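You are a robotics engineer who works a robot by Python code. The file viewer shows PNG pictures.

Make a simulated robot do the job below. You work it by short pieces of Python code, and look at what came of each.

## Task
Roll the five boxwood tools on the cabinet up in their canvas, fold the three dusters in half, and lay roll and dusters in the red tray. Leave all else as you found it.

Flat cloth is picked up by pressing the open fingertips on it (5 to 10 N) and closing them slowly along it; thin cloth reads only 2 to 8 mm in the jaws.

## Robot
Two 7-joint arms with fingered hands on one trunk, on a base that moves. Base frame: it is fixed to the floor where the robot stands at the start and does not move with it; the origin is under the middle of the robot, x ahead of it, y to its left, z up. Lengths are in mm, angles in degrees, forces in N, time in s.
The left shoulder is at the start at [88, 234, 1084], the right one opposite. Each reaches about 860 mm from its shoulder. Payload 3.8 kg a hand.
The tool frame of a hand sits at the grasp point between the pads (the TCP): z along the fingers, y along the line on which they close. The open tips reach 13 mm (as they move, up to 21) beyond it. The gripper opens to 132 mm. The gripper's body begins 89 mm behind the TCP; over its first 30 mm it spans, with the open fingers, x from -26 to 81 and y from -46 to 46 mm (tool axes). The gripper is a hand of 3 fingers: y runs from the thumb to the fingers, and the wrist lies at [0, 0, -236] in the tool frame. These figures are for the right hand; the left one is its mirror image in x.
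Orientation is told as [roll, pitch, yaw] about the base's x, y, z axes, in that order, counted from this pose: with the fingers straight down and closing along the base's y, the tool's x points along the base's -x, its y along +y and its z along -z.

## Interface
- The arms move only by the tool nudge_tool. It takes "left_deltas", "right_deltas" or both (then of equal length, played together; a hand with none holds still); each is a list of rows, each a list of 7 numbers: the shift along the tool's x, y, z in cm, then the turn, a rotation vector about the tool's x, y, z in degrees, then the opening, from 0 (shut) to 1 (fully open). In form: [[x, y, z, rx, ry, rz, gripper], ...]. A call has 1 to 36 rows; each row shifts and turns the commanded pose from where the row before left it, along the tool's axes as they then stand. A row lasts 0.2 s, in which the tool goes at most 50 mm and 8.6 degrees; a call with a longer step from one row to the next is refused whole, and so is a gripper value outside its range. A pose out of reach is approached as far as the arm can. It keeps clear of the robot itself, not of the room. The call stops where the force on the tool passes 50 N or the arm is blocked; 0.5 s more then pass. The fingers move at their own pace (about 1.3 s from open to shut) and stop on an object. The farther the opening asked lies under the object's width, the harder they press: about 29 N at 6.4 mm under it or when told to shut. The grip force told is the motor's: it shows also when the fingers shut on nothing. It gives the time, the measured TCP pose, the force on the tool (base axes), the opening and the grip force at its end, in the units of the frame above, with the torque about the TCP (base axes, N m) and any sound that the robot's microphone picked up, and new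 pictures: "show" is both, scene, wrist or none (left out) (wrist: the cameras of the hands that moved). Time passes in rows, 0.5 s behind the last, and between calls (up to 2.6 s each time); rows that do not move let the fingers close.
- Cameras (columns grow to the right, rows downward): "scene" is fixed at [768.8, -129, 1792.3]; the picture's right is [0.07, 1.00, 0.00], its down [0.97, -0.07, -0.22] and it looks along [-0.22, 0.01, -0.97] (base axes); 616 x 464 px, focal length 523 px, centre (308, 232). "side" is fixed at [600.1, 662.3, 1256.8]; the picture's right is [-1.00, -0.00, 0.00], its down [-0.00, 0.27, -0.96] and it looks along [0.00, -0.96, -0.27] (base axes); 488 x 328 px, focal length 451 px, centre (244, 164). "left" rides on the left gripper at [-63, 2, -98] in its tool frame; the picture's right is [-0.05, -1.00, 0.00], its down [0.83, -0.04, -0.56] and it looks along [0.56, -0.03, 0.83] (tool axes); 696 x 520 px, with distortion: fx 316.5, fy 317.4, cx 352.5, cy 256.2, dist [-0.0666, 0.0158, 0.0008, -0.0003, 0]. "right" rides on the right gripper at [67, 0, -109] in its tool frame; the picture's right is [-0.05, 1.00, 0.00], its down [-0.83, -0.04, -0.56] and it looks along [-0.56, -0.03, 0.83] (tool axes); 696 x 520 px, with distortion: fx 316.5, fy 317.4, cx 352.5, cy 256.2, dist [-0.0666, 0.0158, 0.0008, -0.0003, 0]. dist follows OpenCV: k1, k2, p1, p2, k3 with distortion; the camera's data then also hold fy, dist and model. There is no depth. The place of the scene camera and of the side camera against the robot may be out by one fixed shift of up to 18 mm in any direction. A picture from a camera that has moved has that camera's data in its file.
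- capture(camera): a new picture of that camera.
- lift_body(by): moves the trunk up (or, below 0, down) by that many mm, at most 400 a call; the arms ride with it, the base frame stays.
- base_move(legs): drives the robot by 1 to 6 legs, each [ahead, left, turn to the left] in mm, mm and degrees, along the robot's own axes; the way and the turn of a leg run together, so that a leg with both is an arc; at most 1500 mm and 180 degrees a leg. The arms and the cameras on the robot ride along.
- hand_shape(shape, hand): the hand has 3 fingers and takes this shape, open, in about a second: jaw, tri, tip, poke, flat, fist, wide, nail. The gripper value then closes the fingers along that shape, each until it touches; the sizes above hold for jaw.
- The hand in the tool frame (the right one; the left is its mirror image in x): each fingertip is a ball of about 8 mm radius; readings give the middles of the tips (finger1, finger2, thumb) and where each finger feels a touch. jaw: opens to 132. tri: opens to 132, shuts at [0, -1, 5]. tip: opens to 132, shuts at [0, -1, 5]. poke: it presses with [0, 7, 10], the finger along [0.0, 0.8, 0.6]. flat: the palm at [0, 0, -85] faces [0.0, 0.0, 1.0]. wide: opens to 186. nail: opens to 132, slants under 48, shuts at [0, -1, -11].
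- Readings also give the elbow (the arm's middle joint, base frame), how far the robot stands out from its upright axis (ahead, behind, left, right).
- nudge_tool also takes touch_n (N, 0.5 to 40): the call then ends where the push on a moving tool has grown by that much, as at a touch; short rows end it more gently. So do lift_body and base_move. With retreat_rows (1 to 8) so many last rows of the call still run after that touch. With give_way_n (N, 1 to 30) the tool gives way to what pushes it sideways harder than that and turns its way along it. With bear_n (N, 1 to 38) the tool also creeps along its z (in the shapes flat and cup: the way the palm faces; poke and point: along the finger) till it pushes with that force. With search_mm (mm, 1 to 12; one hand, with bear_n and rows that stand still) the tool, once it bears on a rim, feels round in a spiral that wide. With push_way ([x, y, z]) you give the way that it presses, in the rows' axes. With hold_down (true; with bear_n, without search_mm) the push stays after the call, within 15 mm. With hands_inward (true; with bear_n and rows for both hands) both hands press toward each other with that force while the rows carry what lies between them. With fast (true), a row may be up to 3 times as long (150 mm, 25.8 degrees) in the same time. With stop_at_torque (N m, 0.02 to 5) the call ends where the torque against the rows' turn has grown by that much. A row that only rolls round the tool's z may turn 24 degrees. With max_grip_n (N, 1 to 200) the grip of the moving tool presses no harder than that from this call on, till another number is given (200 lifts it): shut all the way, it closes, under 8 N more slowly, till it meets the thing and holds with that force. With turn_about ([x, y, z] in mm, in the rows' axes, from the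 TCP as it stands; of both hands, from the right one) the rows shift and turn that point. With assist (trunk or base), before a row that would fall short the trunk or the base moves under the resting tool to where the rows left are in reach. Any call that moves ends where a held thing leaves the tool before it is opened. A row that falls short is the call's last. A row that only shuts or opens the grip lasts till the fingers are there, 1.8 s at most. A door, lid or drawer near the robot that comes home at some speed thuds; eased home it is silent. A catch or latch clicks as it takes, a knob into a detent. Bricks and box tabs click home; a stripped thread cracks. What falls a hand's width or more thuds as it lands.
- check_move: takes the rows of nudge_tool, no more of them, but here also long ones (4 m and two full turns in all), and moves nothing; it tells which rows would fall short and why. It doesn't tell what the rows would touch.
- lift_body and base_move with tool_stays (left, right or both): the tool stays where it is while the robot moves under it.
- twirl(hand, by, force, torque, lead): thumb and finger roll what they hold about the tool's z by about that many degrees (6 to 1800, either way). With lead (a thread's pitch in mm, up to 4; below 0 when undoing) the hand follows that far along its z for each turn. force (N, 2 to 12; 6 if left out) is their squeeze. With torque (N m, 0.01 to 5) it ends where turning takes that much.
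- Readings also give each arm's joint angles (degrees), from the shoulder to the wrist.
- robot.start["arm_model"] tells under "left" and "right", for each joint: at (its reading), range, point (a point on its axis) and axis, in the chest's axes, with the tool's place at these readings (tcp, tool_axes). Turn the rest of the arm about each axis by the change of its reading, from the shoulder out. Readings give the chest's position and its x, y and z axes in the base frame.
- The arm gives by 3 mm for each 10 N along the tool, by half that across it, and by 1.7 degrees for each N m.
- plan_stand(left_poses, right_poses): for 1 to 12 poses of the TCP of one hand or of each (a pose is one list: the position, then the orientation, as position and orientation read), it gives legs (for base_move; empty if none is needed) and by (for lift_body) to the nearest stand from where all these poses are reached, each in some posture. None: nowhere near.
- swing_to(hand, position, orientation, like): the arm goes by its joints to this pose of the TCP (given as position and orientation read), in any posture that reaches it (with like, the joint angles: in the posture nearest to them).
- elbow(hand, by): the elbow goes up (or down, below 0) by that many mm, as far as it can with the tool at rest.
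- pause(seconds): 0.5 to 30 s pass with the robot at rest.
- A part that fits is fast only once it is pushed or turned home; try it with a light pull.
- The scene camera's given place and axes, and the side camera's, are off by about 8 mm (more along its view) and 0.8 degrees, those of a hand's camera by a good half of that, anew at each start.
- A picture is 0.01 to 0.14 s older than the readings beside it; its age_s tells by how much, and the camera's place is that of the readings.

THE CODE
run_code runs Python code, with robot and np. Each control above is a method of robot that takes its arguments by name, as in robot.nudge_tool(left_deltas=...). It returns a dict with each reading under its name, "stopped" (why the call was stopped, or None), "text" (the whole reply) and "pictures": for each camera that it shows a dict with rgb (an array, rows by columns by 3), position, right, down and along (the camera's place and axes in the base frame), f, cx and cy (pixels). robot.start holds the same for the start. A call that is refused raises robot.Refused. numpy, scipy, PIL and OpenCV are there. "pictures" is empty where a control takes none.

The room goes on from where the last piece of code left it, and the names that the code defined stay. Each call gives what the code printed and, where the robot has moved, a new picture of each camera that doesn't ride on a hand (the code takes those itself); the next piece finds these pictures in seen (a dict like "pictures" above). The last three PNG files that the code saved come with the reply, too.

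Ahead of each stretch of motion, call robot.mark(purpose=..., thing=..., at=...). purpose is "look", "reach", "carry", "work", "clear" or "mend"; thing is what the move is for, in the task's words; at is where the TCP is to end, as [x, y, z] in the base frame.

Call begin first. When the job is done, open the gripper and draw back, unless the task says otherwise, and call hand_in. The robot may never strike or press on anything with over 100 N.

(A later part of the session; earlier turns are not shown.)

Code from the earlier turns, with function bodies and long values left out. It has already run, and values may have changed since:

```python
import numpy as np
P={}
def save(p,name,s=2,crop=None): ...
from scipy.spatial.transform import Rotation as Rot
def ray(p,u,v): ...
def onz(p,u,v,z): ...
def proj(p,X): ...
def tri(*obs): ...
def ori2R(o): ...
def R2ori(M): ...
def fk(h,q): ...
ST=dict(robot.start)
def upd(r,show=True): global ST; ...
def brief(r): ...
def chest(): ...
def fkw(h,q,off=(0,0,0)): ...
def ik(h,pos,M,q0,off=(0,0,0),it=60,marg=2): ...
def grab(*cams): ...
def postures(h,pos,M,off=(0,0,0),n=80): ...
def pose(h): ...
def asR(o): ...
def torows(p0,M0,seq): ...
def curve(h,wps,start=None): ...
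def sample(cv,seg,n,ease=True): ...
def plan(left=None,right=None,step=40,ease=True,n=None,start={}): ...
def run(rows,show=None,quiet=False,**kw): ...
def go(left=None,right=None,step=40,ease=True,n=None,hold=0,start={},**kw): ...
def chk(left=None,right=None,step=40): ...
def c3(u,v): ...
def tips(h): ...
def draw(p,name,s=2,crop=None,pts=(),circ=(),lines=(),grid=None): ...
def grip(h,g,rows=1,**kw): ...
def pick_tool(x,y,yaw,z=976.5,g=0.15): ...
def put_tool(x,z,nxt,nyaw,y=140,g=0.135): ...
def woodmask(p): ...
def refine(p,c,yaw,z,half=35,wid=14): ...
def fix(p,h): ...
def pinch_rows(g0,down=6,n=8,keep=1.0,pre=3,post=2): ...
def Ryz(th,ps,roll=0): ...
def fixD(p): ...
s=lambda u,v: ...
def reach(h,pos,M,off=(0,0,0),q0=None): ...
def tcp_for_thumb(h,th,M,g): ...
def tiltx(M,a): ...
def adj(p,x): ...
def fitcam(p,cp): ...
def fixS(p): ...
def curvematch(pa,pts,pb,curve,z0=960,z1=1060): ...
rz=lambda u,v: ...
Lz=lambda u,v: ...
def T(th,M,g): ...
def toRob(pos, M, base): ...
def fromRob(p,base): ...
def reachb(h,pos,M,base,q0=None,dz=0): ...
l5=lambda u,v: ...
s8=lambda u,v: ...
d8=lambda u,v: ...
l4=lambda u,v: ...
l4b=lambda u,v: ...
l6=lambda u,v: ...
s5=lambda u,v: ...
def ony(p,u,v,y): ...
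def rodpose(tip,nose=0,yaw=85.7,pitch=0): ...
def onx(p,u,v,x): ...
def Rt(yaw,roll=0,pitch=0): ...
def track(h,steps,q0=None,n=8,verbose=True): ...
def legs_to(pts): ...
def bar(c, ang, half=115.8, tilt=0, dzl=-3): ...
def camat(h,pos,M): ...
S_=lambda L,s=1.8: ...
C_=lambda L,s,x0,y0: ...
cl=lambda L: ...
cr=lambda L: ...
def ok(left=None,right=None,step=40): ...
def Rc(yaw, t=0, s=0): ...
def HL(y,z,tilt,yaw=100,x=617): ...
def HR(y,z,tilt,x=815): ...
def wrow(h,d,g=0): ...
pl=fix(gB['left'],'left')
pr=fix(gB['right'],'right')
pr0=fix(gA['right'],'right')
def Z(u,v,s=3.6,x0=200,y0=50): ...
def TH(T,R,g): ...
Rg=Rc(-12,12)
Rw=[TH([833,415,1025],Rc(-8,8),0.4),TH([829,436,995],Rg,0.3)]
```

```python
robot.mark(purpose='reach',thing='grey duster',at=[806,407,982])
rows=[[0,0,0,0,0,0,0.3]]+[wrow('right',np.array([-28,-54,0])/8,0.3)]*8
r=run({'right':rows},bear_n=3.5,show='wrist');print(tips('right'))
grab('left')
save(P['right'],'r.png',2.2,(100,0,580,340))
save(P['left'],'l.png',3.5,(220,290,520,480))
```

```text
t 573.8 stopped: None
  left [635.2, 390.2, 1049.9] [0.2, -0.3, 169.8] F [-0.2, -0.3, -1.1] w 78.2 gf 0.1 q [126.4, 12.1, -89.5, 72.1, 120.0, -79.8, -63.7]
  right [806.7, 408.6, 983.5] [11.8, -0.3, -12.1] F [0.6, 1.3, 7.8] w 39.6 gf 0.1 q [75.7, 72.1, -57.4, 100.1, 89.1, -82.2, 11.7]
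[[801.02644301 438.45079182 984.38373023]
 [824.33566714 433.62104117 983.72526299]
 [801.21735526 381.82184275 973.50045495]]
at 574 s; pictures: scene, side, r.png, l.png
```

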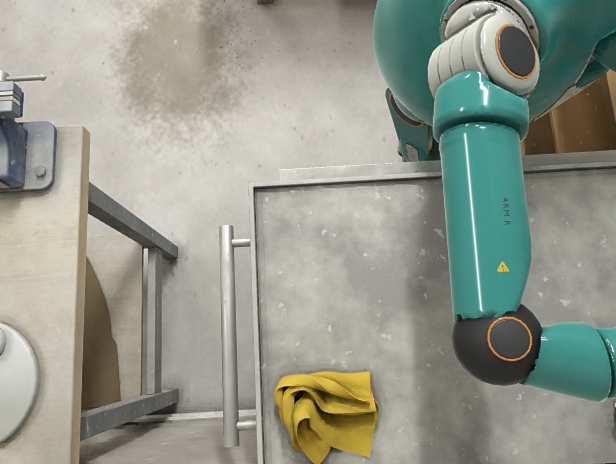

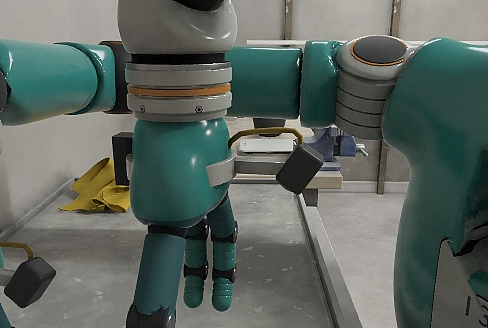

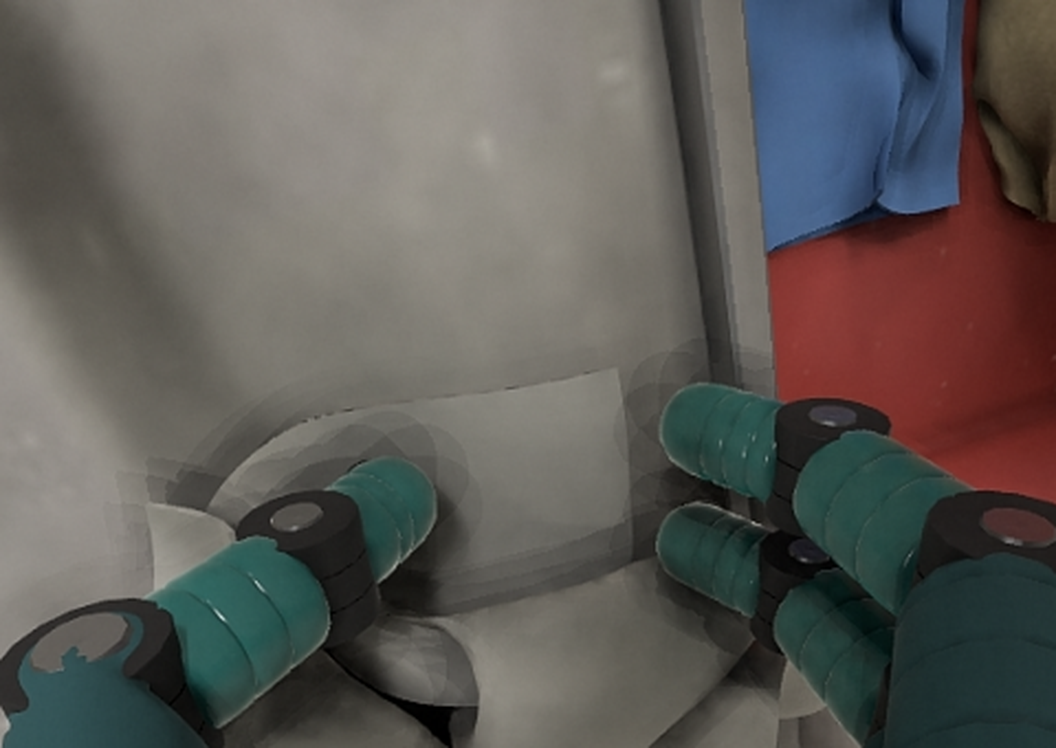

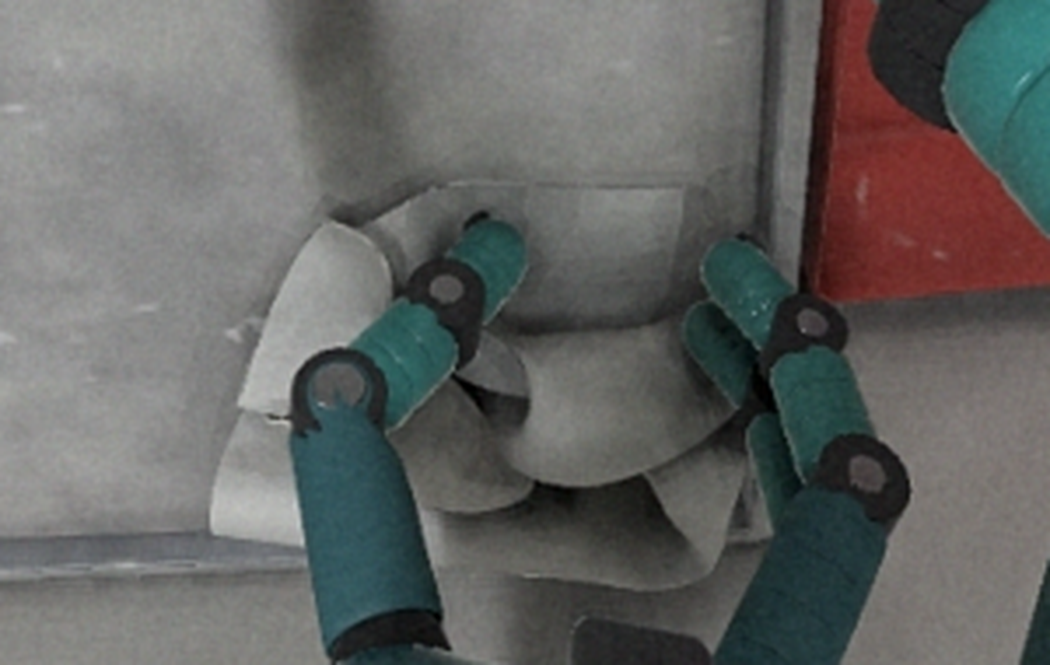

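```python
print(onz(fix(P['right'],'right'),*Z(617,368,2.2,100,0),964))
robot.mark(purpose='reach',thing='grey duster',at=[804,422,977])
r=go(None,[TH([801,381.5,973.5],Rc(-4,3),0.3)],n=3,ease=False,quiet=True);print(tips('right'))
r=run({'right':pinch_rows(0.3,down=2,n=8,keep=0.75,pre=1,post=1)},bear_n=4.5,max_grip_n=12,show='wrist');print(tips('right'))
grab('left')
save(P['right'],'r.png',2.2,(100,0,580,340))
save(P['left'],'l.png',3.5,(220,290,520,480))
```

```text
[794.08500433 429.06238371 964.        ]
[[793.11793698 439.27404798 975.45398419]
 [816.85982172 437.61138861 974.65493928]
 [800.88563444 381.19949999 973.44905231]]
t 577.7 stopped: None
  left [635.3, 390.1, 1049.8] [0.2, -0.3, 169.8] F [-0.2, -0.1, -1.0] w 78.2 gf 0.0 q [126.5, 12.1, -89.5, 72.2, 120.0, -79.8, -63.7]
  right [803.8, 424.4, 977.9] [3.0, 0.0, -4.1] F [-0.1, -0.5, 3.1] w 0.0 gf 11.3 q [80.7, 63.7, -60.6, 90.0, 90.0, -91.4, 2.5]
[[792.35327619 429.75083241 971.9283079 ]
 [815.45218525 427.51010802 971.59731747]
 [802.75240659 418.17722667 973.56529815]]
at 578 s; pictures: scene, side, r.png, l.png
```

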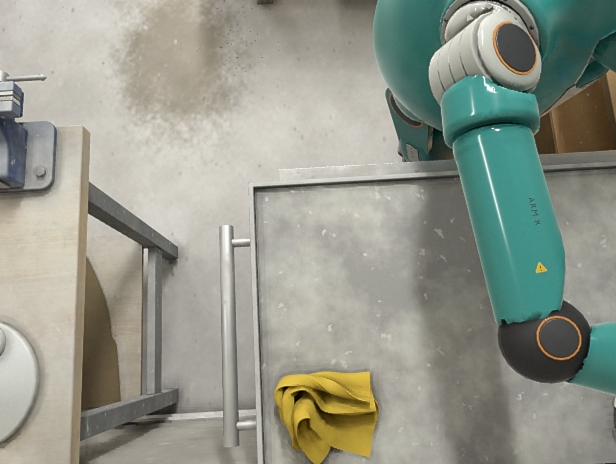

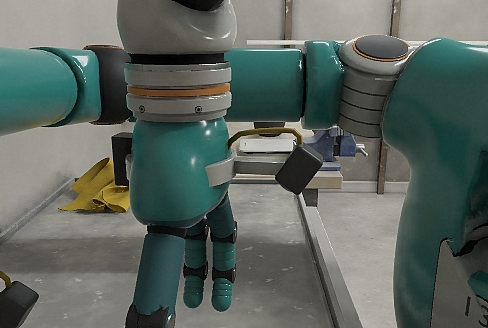

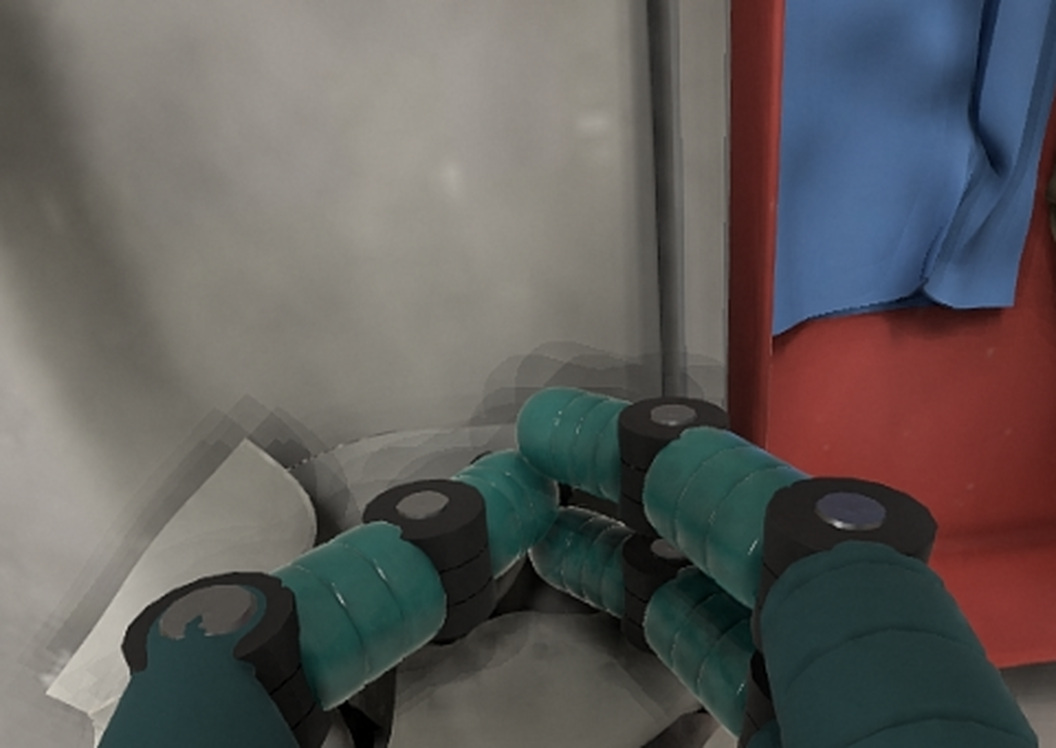

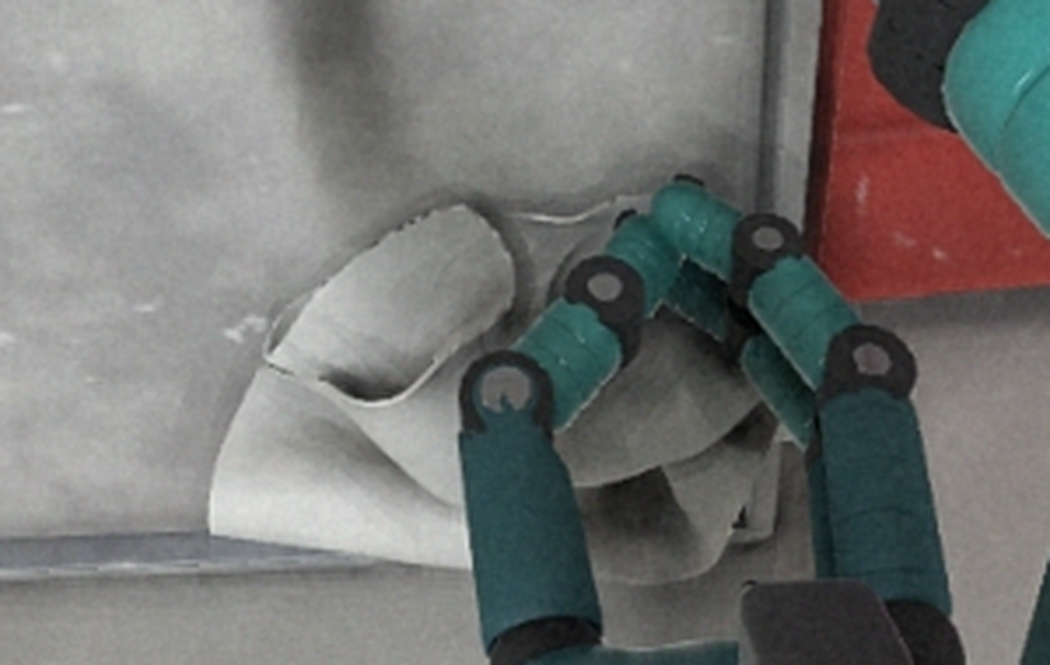

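```python
robot.mark(purpose='mend',thing='grey duster',at=[803,412,992])
r=go(None,[([803.8,424,986],Rc(-4,2),0.0),([803,412,992],Rc(-4,0),0.25)],n=6,hold=1,show='wrist');print(tips('right'))
grab('left')
save(P['right'],'r.png',2.2,(100,0,580,340))
save(P['left'],'l.png',3.5,(220,290,520,480))
```

```text
t 579.6 stopped: None
  left [635.6, 390.3, 1050.0] [0.2, -0.3, 169.8] F [-0.2, -0.2, -0.9] w 78.2 gf 0.0 q [126.5, 12.1, -89.5, 72.2, 120.0, -79.8, -63.7]
  right [803.4, 411.8, 990.1] [0.2, 0.0, -4.1] F [0.1, 0.0, -0.1] w 31.7 gf 0.2 q [82.1, 64.2, -60.7, 90.0, 91.2, -95.2, 2.4]
[[793.24755588 436.60561661 985.48380427]
 [817.09364013 434.99796385 985.08415577]
 [801.4781304  386.38718795 985.81101398]]
at 580 s; pictures: scene, side, r.png, l.png
```

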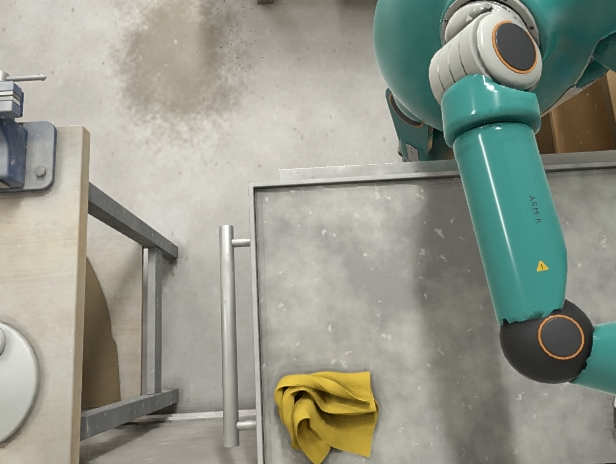

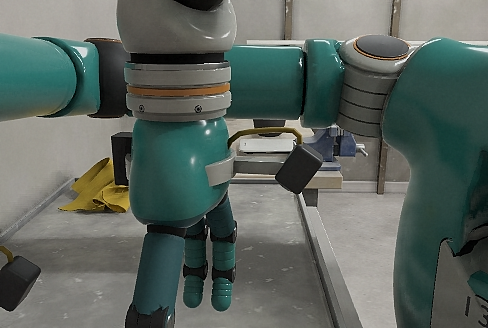

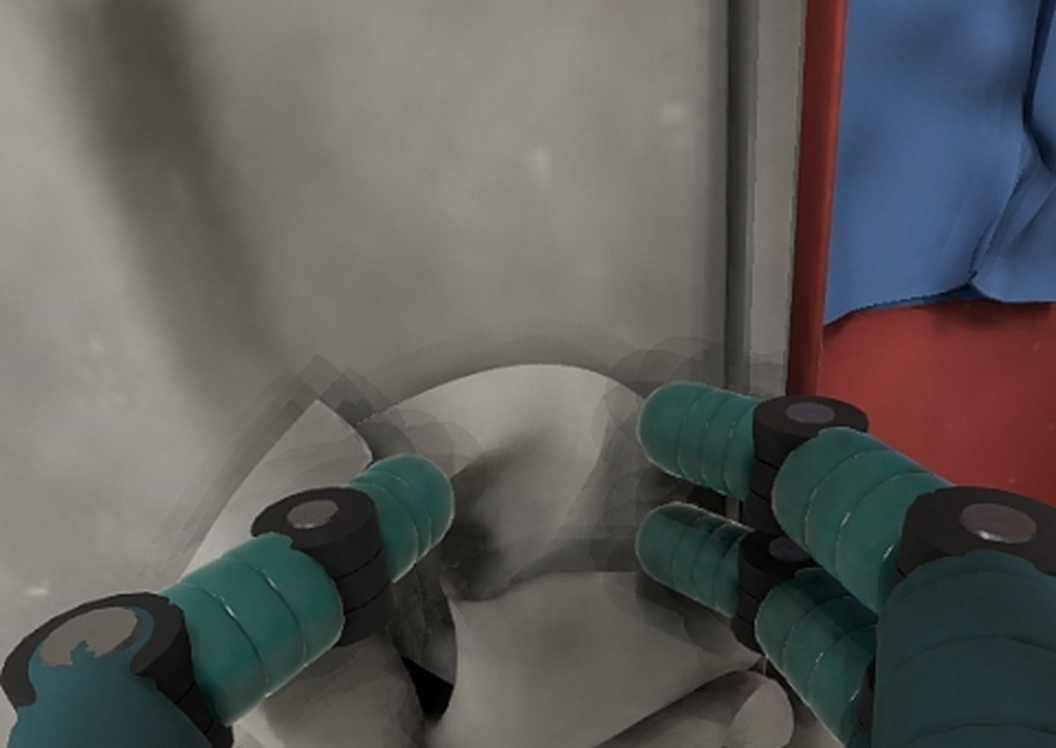

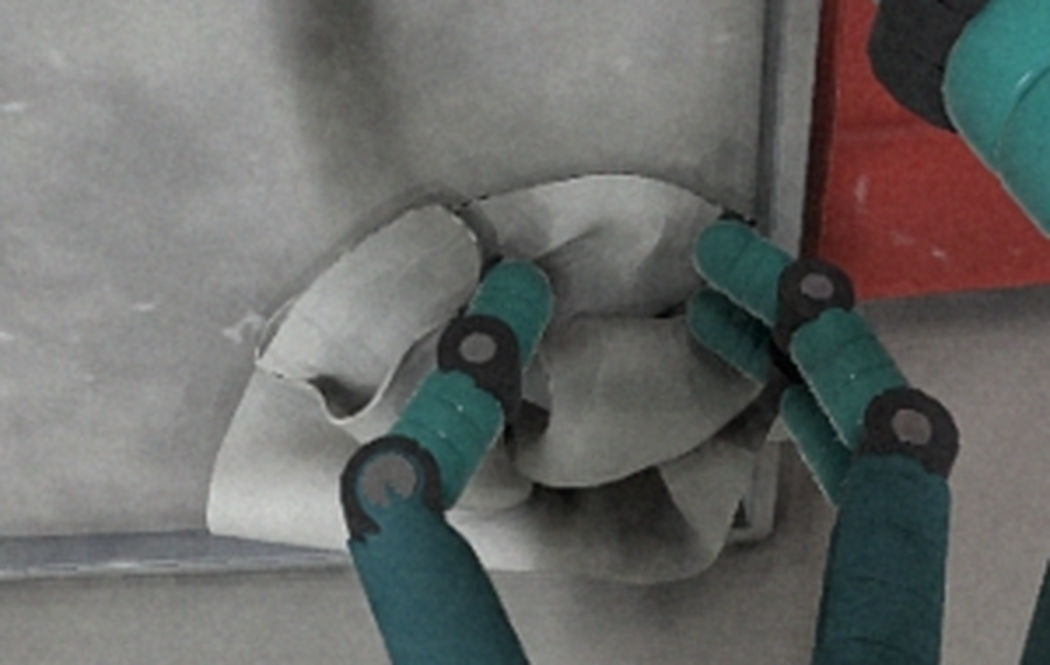

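```python
pr=fix(P['right'],'right');pl=fix(P['left'],'left')
for uv in [(370,415),(450,380),(530,363),(600,373),(640,395)]: print('edge',onz(pr,*Z(*uv,2.2,100,0),965).round())
for uv in [(455,600),(520,575),(635,572)]: print('fold',onz(pr,*Z(*uv,2.2,100,0),980).round(),onz(pr,*Z(*uv,2.2,100,0),970).round())
print('A',tri((pr,*Z(318,399,2.2,100,0)),(pl,*Z(428,203,3.5,220,290))), onz(pr,*Z(372,455,2.2,100,0),972).round())
draw(pr,'r.png',5,(250,140,460,300),grid=(965,range(790,841,10),range(380,451,10)))
save(P['left'],'l.png',8,(330,325,460,410))
```

```text
edge [792. 378. 965.]
edge [787. 395. 965.]
edge [786. 410. 965.]
edge [789. 423. 965.]
edge [794. 430. 965.]
fold [827. 390. 980.] [834. 387. 970.]
fold [823. 404. 980.] [829. 402. 970.]
fold [825. 426. 980.] [832. 427. 970.]
A (array([789.7, 366.2, 958.4]), [0.3, 0.3]) [797. 379. 972.]
at 580 s; pictures: r.png, l.png
```

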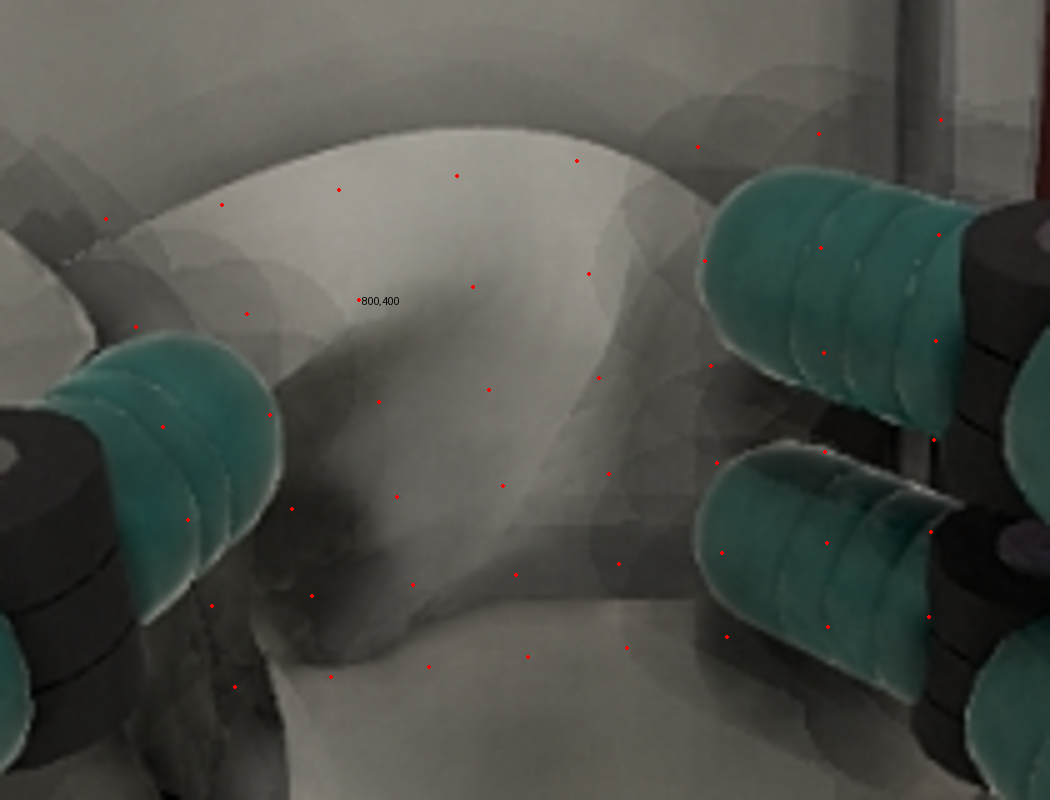

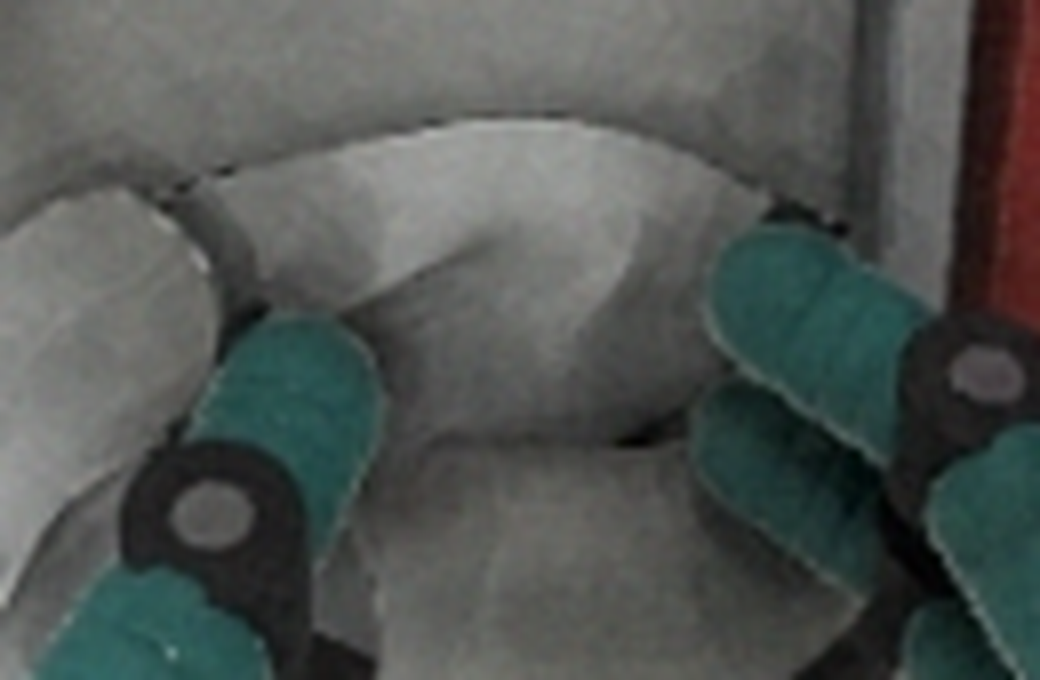

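```python
robot.mark(purpose='mend',thing='grey duster',at=[804,409,977])
r=go(None,[([805,412.5,979],Rc(-2,0),0.19)],n=4,quiet=True);print(tips('right'))
r=run({'right':pinch_rows(0.19,down=2,n=7,keep=-0.3,pre=2,post=1)},bear_n=6,max_grip_n=12,show='wrist');print(tips('right'))
grab('left')
save(P['right'],'r.png',2.2,(100,0,580,340))
save(P['left'],'l.png',3.5,(220,290,520,480))
```

```text
[[792.76375637 433.18544019 974.62800012]
 [816.28909146 433.50632638 974.90302904]
 [803.2846667  391.31470808 975.23811314]]
t 584.2 stopped: None
  left [635.2, 390.2, 1050.3] [0.1, -0.3, 169.8] F [-0.1, -0.2, -1.0] w 78.2 gf 0.2 q [126.5, 12.1, -89.5, 72.2, 120.0, -79.8, -63.7]
  right [804.4, 409.4, 975.1] [0.1, 0.1, -2.0] F [0.5, 0.9, 5.5] w 4.4 gf 12.0 q [80.4, 64.1, -60.9, 90.0, 90.2, -93.8, -0.1]
[[792.92621274 413.30594506 973.32635993]
 [816.97014855 417.07120488 972.09267874]
 [804.17607428 403.10818047 972.68901176]]
at 584 s; pictures: scene, side, r.png, l.png
```

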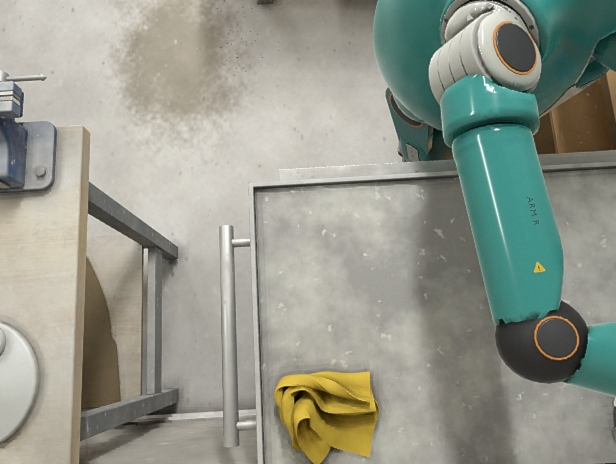

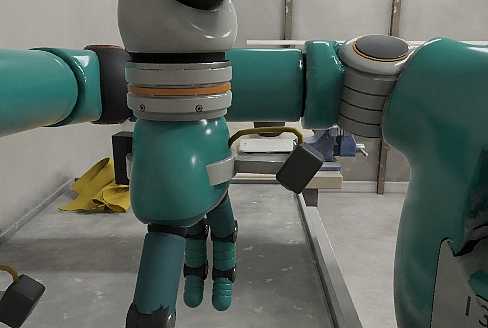

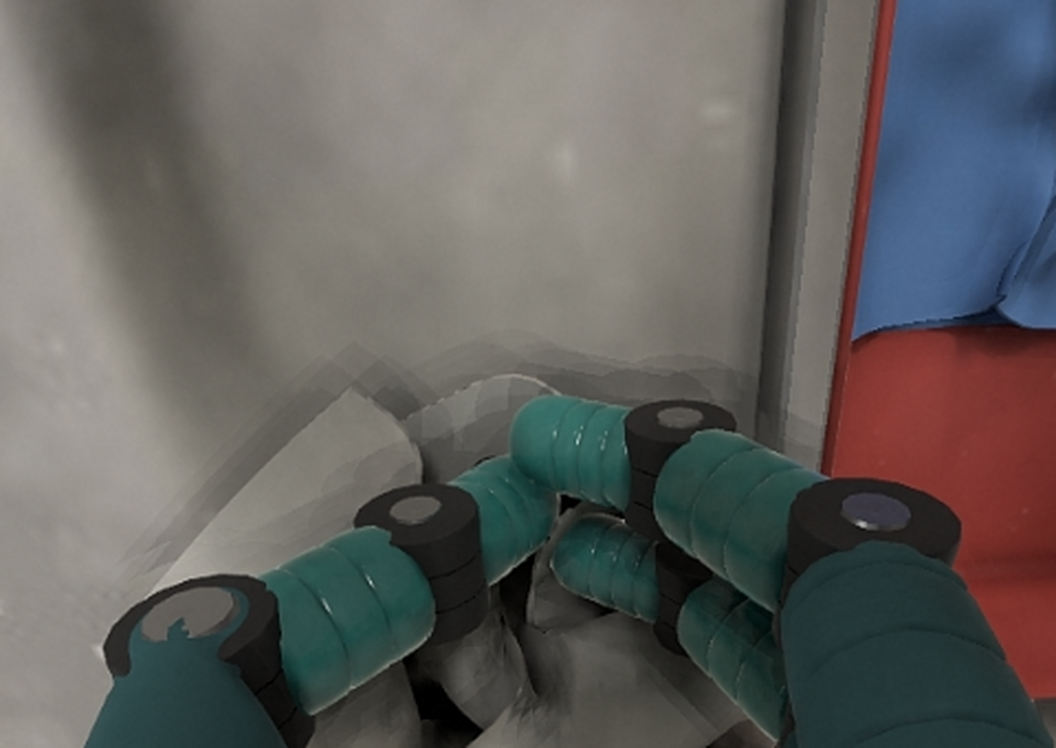

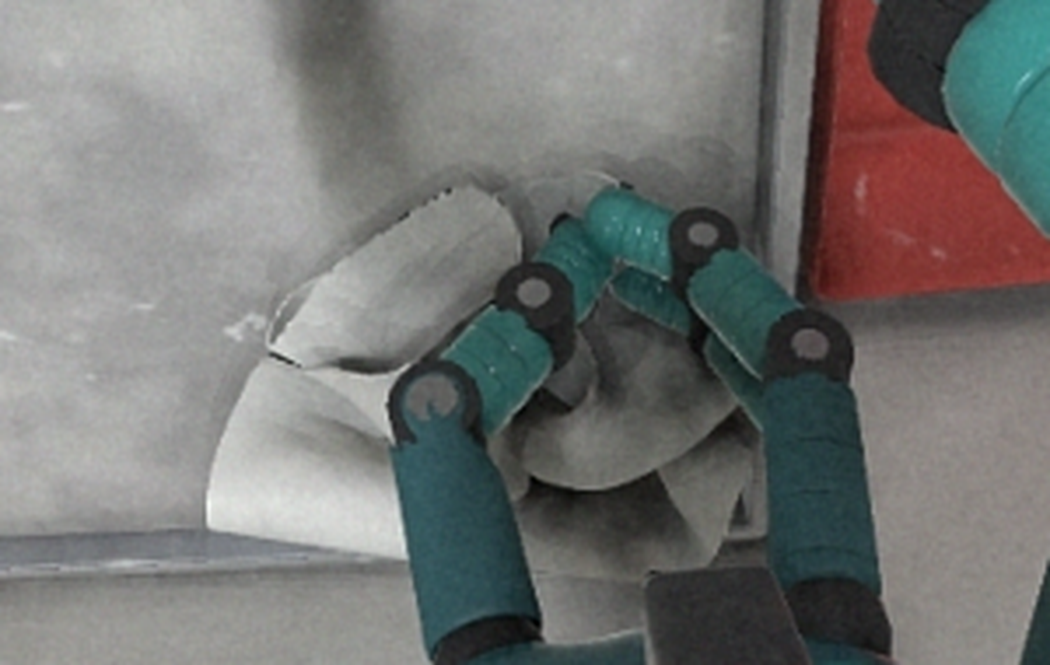

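```python
robot.mark(purpose='carry',thing='grey duster',at=[790,385,1060])
Rw=[([803,407,995],Rt(-2),0),([792,385,1060],Rt(0),0)]
r=go(None,Rw,step=18,show='wrist');print(tips('right'))
grab('left')
save(P['right'],'r.png',1.5)
save(P['left'],'l.png',2.6,(150,220,550,520))
```

```text
t 586.0 stopped: None
  left [635.5, 390.2, 1050.1] [0.2, -0.3, 169.8] F [-0.1, -0.3, -0.9] w 78.2 gf 0.0 q [126.5, 12.1, -89.5, 72.2, 120.0, -79.8, -63.7]
  right [792.2, 384.5, 1057.6] [-0.1, 0.0, 0.1] F [0.1, -0.1, -0.2] w 2.5 gf 12.1 q [85.9, 69.2, -56.2, 94.2, 96.5, -102.6, 0.1]
[[ 780.59391451  387.97660194 1055.79389409]
 [ 803.98969649  390.41377013 1053.6897085 ]
 [ 791.70751145  380.19582432 1055.70750781]]
at 586 s; pictures: scene, side, r.png, l.png
```

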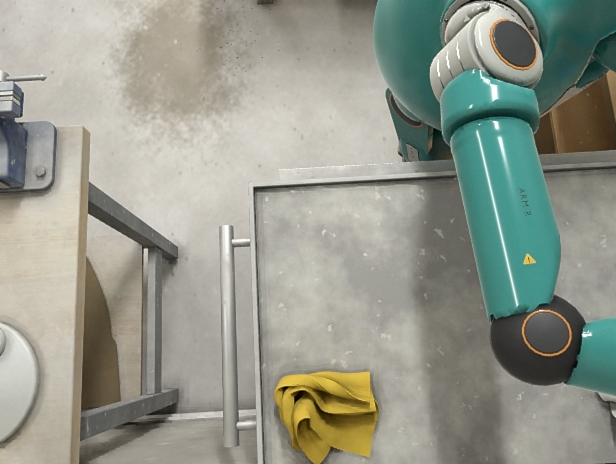

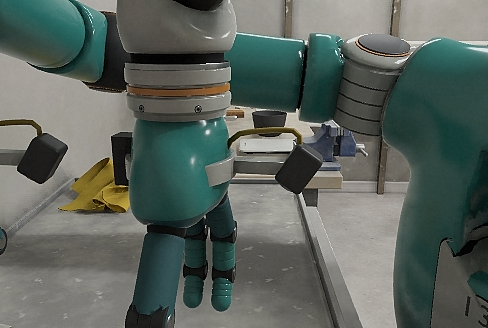

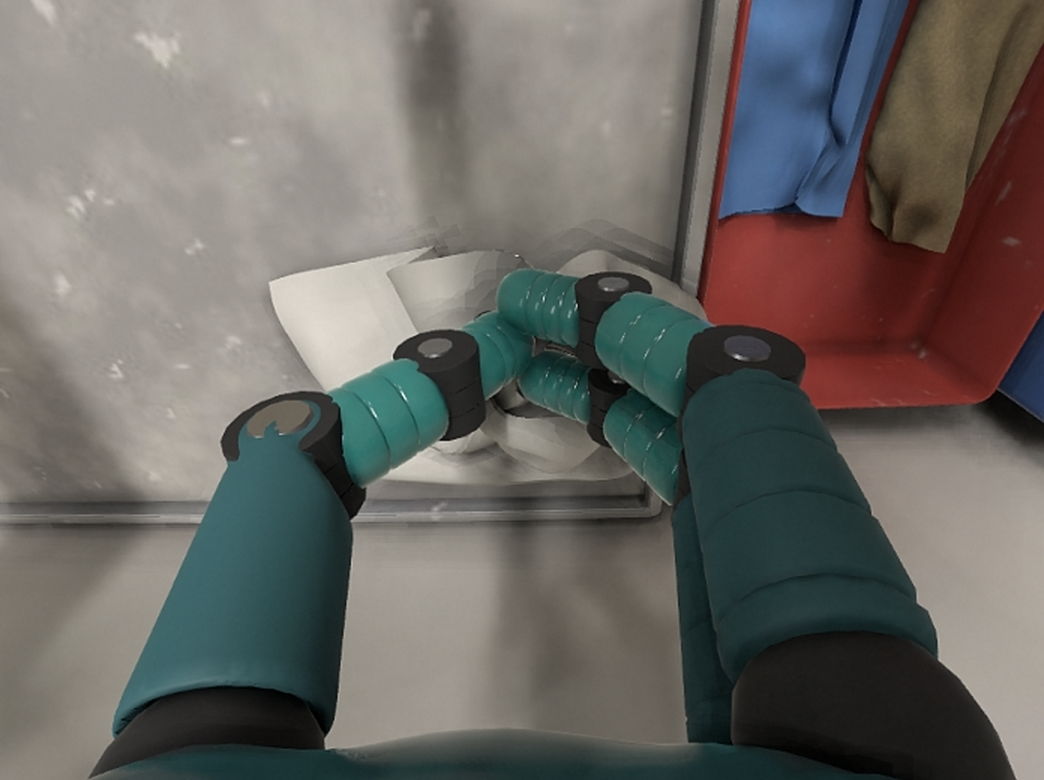

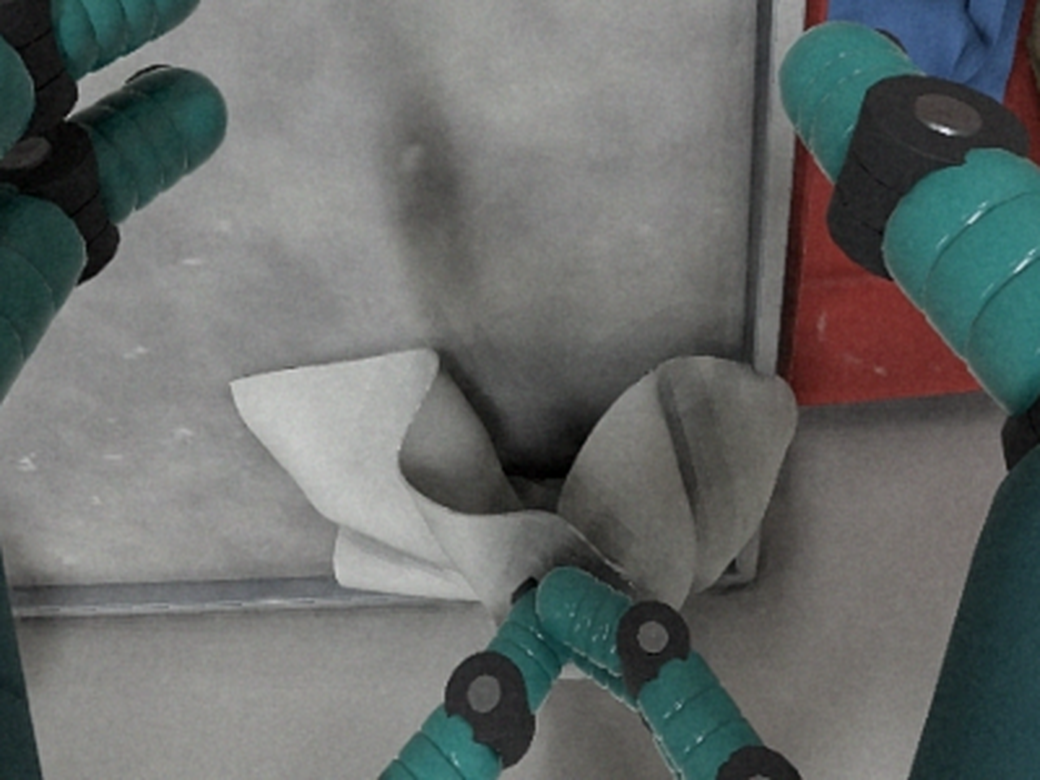

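```python
pr=fix(P['right'],'right');pl=fix(P['left'],'left')
A=tri((pr,*Z(269,281,1.5,0,0)),(pl,*Z(229,381,2.6,150,220)));print(A)
print(tri((pr,*Z(435,247,1.5,0,0)),(pl,*Z(432,350,2.6,150,220))))
print(tri((pr,*Z(386,270,1.5,0,0)),(pl,*Z(402,468,2.6,150,220))))
print([k for k in ST.keys()])
print({k:ST[k] for k in ST if 'stand' in k or 'chest' in k or 'base' in k})
am=robot.start['arm_model']['right']
print(am if not isinstance(am,dict) else {k:(v if k!='joints' else [j['range'] for j in v]) for k,v in am.items()})
```

```text
(array([808.9, 263.6, 954.3]), [0.4, 0.4])
(array([796.8, 343. , 957.5]), [1.7, 1.7])
(array([ 788.6,  338.1, 1006.6]), [0.4, 0.4])
['stopped', 'text', 'time', 'left_position', 'left_orientation', 'left_contact_force', 'left_torque', 'left_grip_width', 'left_finger_force', 'left_shape', 'left_fingertips', 'left_joint angles', 'left_elbow', 'right_position', 'right_orientation', 'right_contact_force', 'right_torque', 'right_grip_width', 'right_finger_force', 'right_shape', 'right_fingertips', 'right_joint angles', 'right_elbow', 'trunk travel left (down, up)', 'robot x, y, heading', 'stands out', 'chest position', 'chest axes', 'pictures', 'arm_model', "left joints allow a turn about the tool's z of", "right joints allow a turn about the tool's z of", 'right_touch', 'stopped in row 5 (right hand)', 'left_mean force', 'right_mean force', 'stopped in row 4 (left hand)', 'stopped in row 5 (left hand)', 'stopped in row 6 (right hand)', 'right_still pressing with', 'left_touch', 'stopped in row 3 (left hand)', 'stopped in row 6 (left hand)', 'left_still pressing with', 'left hand out of reach, approached as far as the arm can']
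{'stands out': [540.0, 280.0, 310.0, 540.0], 'chest position': [244.4, 234.5, 1178.2], 'chest axes': [[0.6998, 0.6973, -0.155], [-0.7058, 0.7084, 0.0], [0.1098, 0.1094, 0.9879]]}
{'at': [10.32, 140.78, 40.67, 94.49, 138.39, -96.9, -53.5], 'range': [[-66.0, 170.0], [-23.0, 147.0], [-147.0, 147.0], [2.0, 144.0], [-164.0, 164.0], [-115.0, 115.0], [-172.0, 172.0]], 'point': [[20.0, -173.9, 0.0], [23.7, -242.8, 0.3], [14.1, -304.2, 74.4], [10.9, -431.5, 263.1], [71.8, -392.7, 331.9], [204.3, -273.2, 427.4], [229.3, -273.0, 378.4]], 'axis': [[0.0, -0.9553, 0.2955], [-0.9838, -0.0529, -0.1711], [-0.0991, -0.6349, 0.7662], [-0.7543, 0.5501, 0.3583], [0.6547, 0.5905, 0.4719], [0.5321, -0.8034, 0.2671], [0.4543, 0.0048, -0.8908]], 'slides': [False, False, False, False, False, False, False], 'tcp': [311.7, -272.1, 216.8], 'tool_axes': [[-0.8908, -0.0007, -0.4543], [-0.0028, 1.0, 0.0039], [0.4543, 0.0048, -0.8908]]}
at 586 s; pictures: none, as the robot has not moved
```

```python
Rz=lambda a:Rot.from_euler('z',a,degrees=True).as_matrix()
def Ln(az,lean,yaw):
    # fingers point toward azimuth az, leaning by lean from the vertical; yaw as if upright
    return Rz(az)@Rt(yaw-az,0,-lean)
Lw=[([620,375,1065],Ln(-15,20,168),0.5),([610,345,1075],Ln(-15,48,165),0.4)]
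Rw=[([792,345,1155],Ln(45,14,0),0),([785,285,1255],Ln(45,32,0),0)]
print(ok(Lw,Rw))
robot.mark(purpose='carry',thing='grey duster',at=[785,285,1255])
if ok(Lw,Rw):
    r=go(Lw,Rw,step=22,hold=3,show='both')
    save(P['right'],'r.png',1.5);save(P['left'],'l.png',1.5);save(P['side'],'s.png',2.2)
```

```text
True
t 589.8 stopped: None
  left [609.9, 345.0, 1075.3] [-0.2, 47.9, 164.8] F [1.5, -0.4, 0.8] w 52.4 gf 0.0 q [126.5, 32.7, -91.7, 126.0, 53.0, -45.4, -2.9]
  right [786.4, 285.7, 1254.4] [23.8, -22.0, -4.7] F [0.1, -0.1, -0.2] w 2.3 gf 11.9 q [92.9, 99.9, -38.6, 115.7, 102.3, -96.2, -0.8]
at 590 s; pictures: scene, side, r.png, l.png, s.png
```

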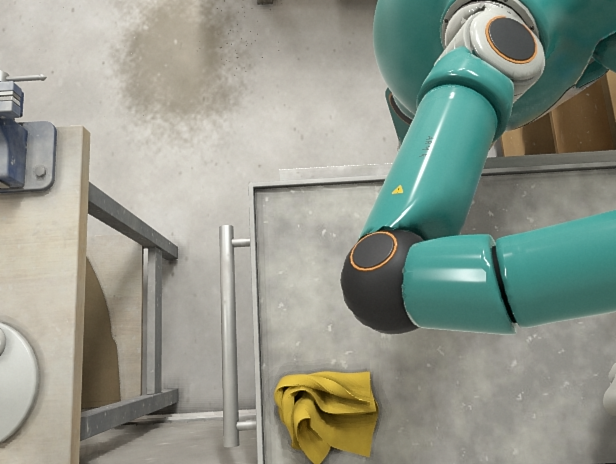

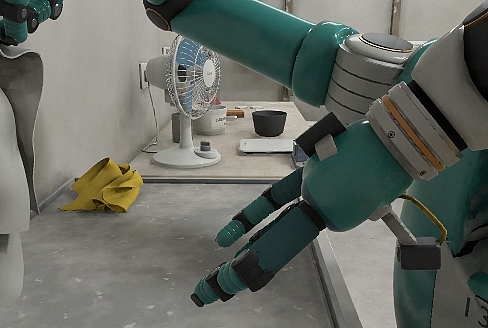

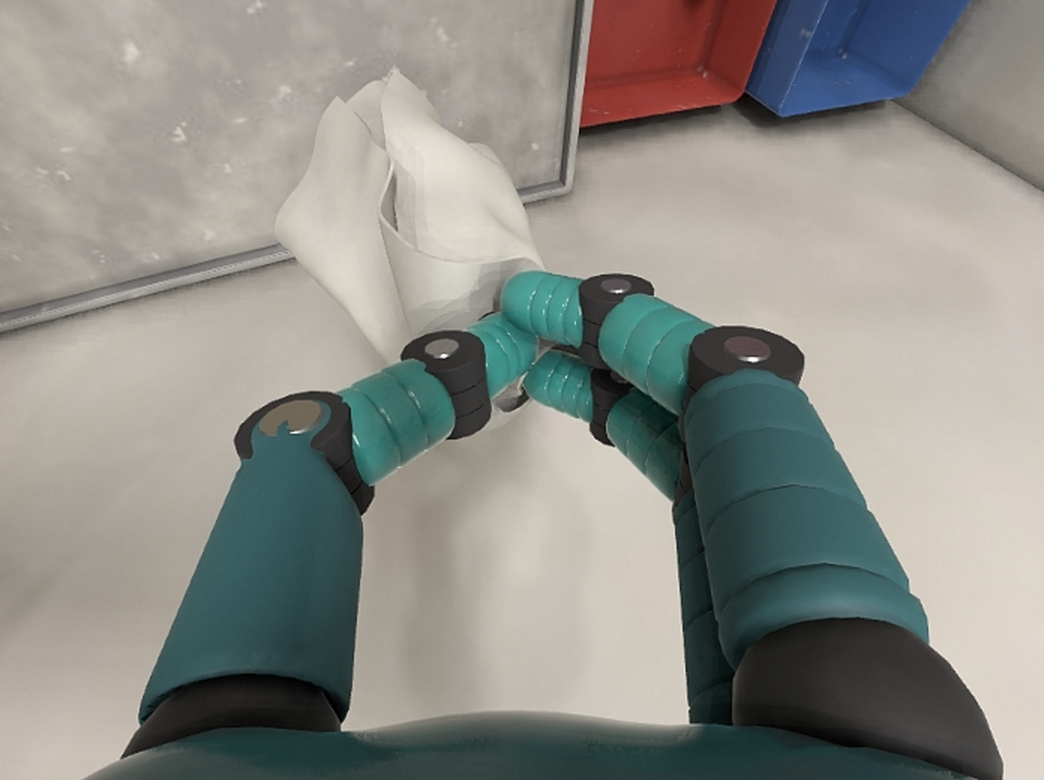

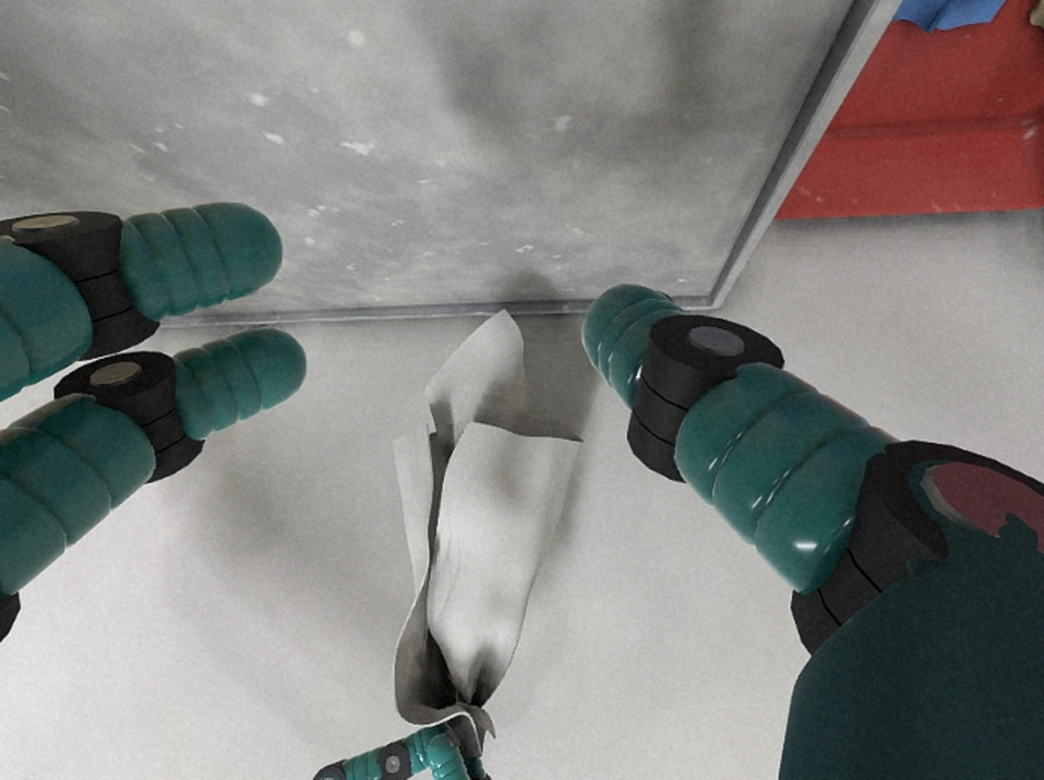

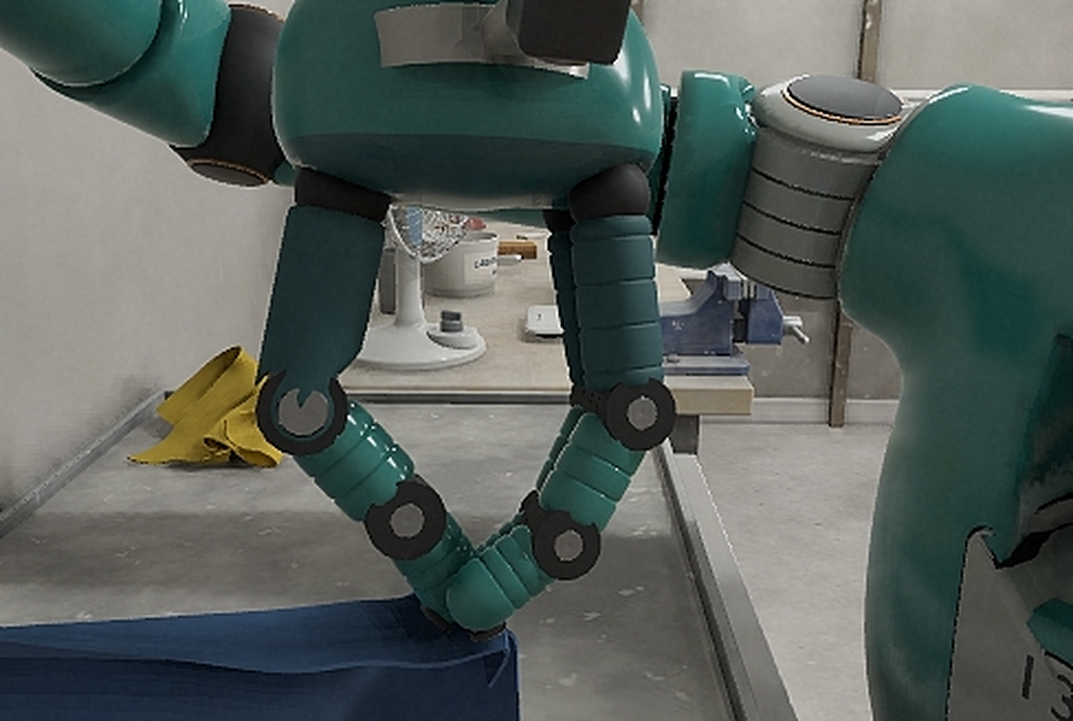

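```python
grab('left','right','side')
save(P['left'],'l.png',3.4,(220,190,440,520));save(P['right'],'r.png',4,(160,20,400,260));save(P['side'],'s.png',3.2,(0,0,140,328))
gD=dict(P)
```

```text
at 592 s; pictures: l.png, r.png, s.png
```

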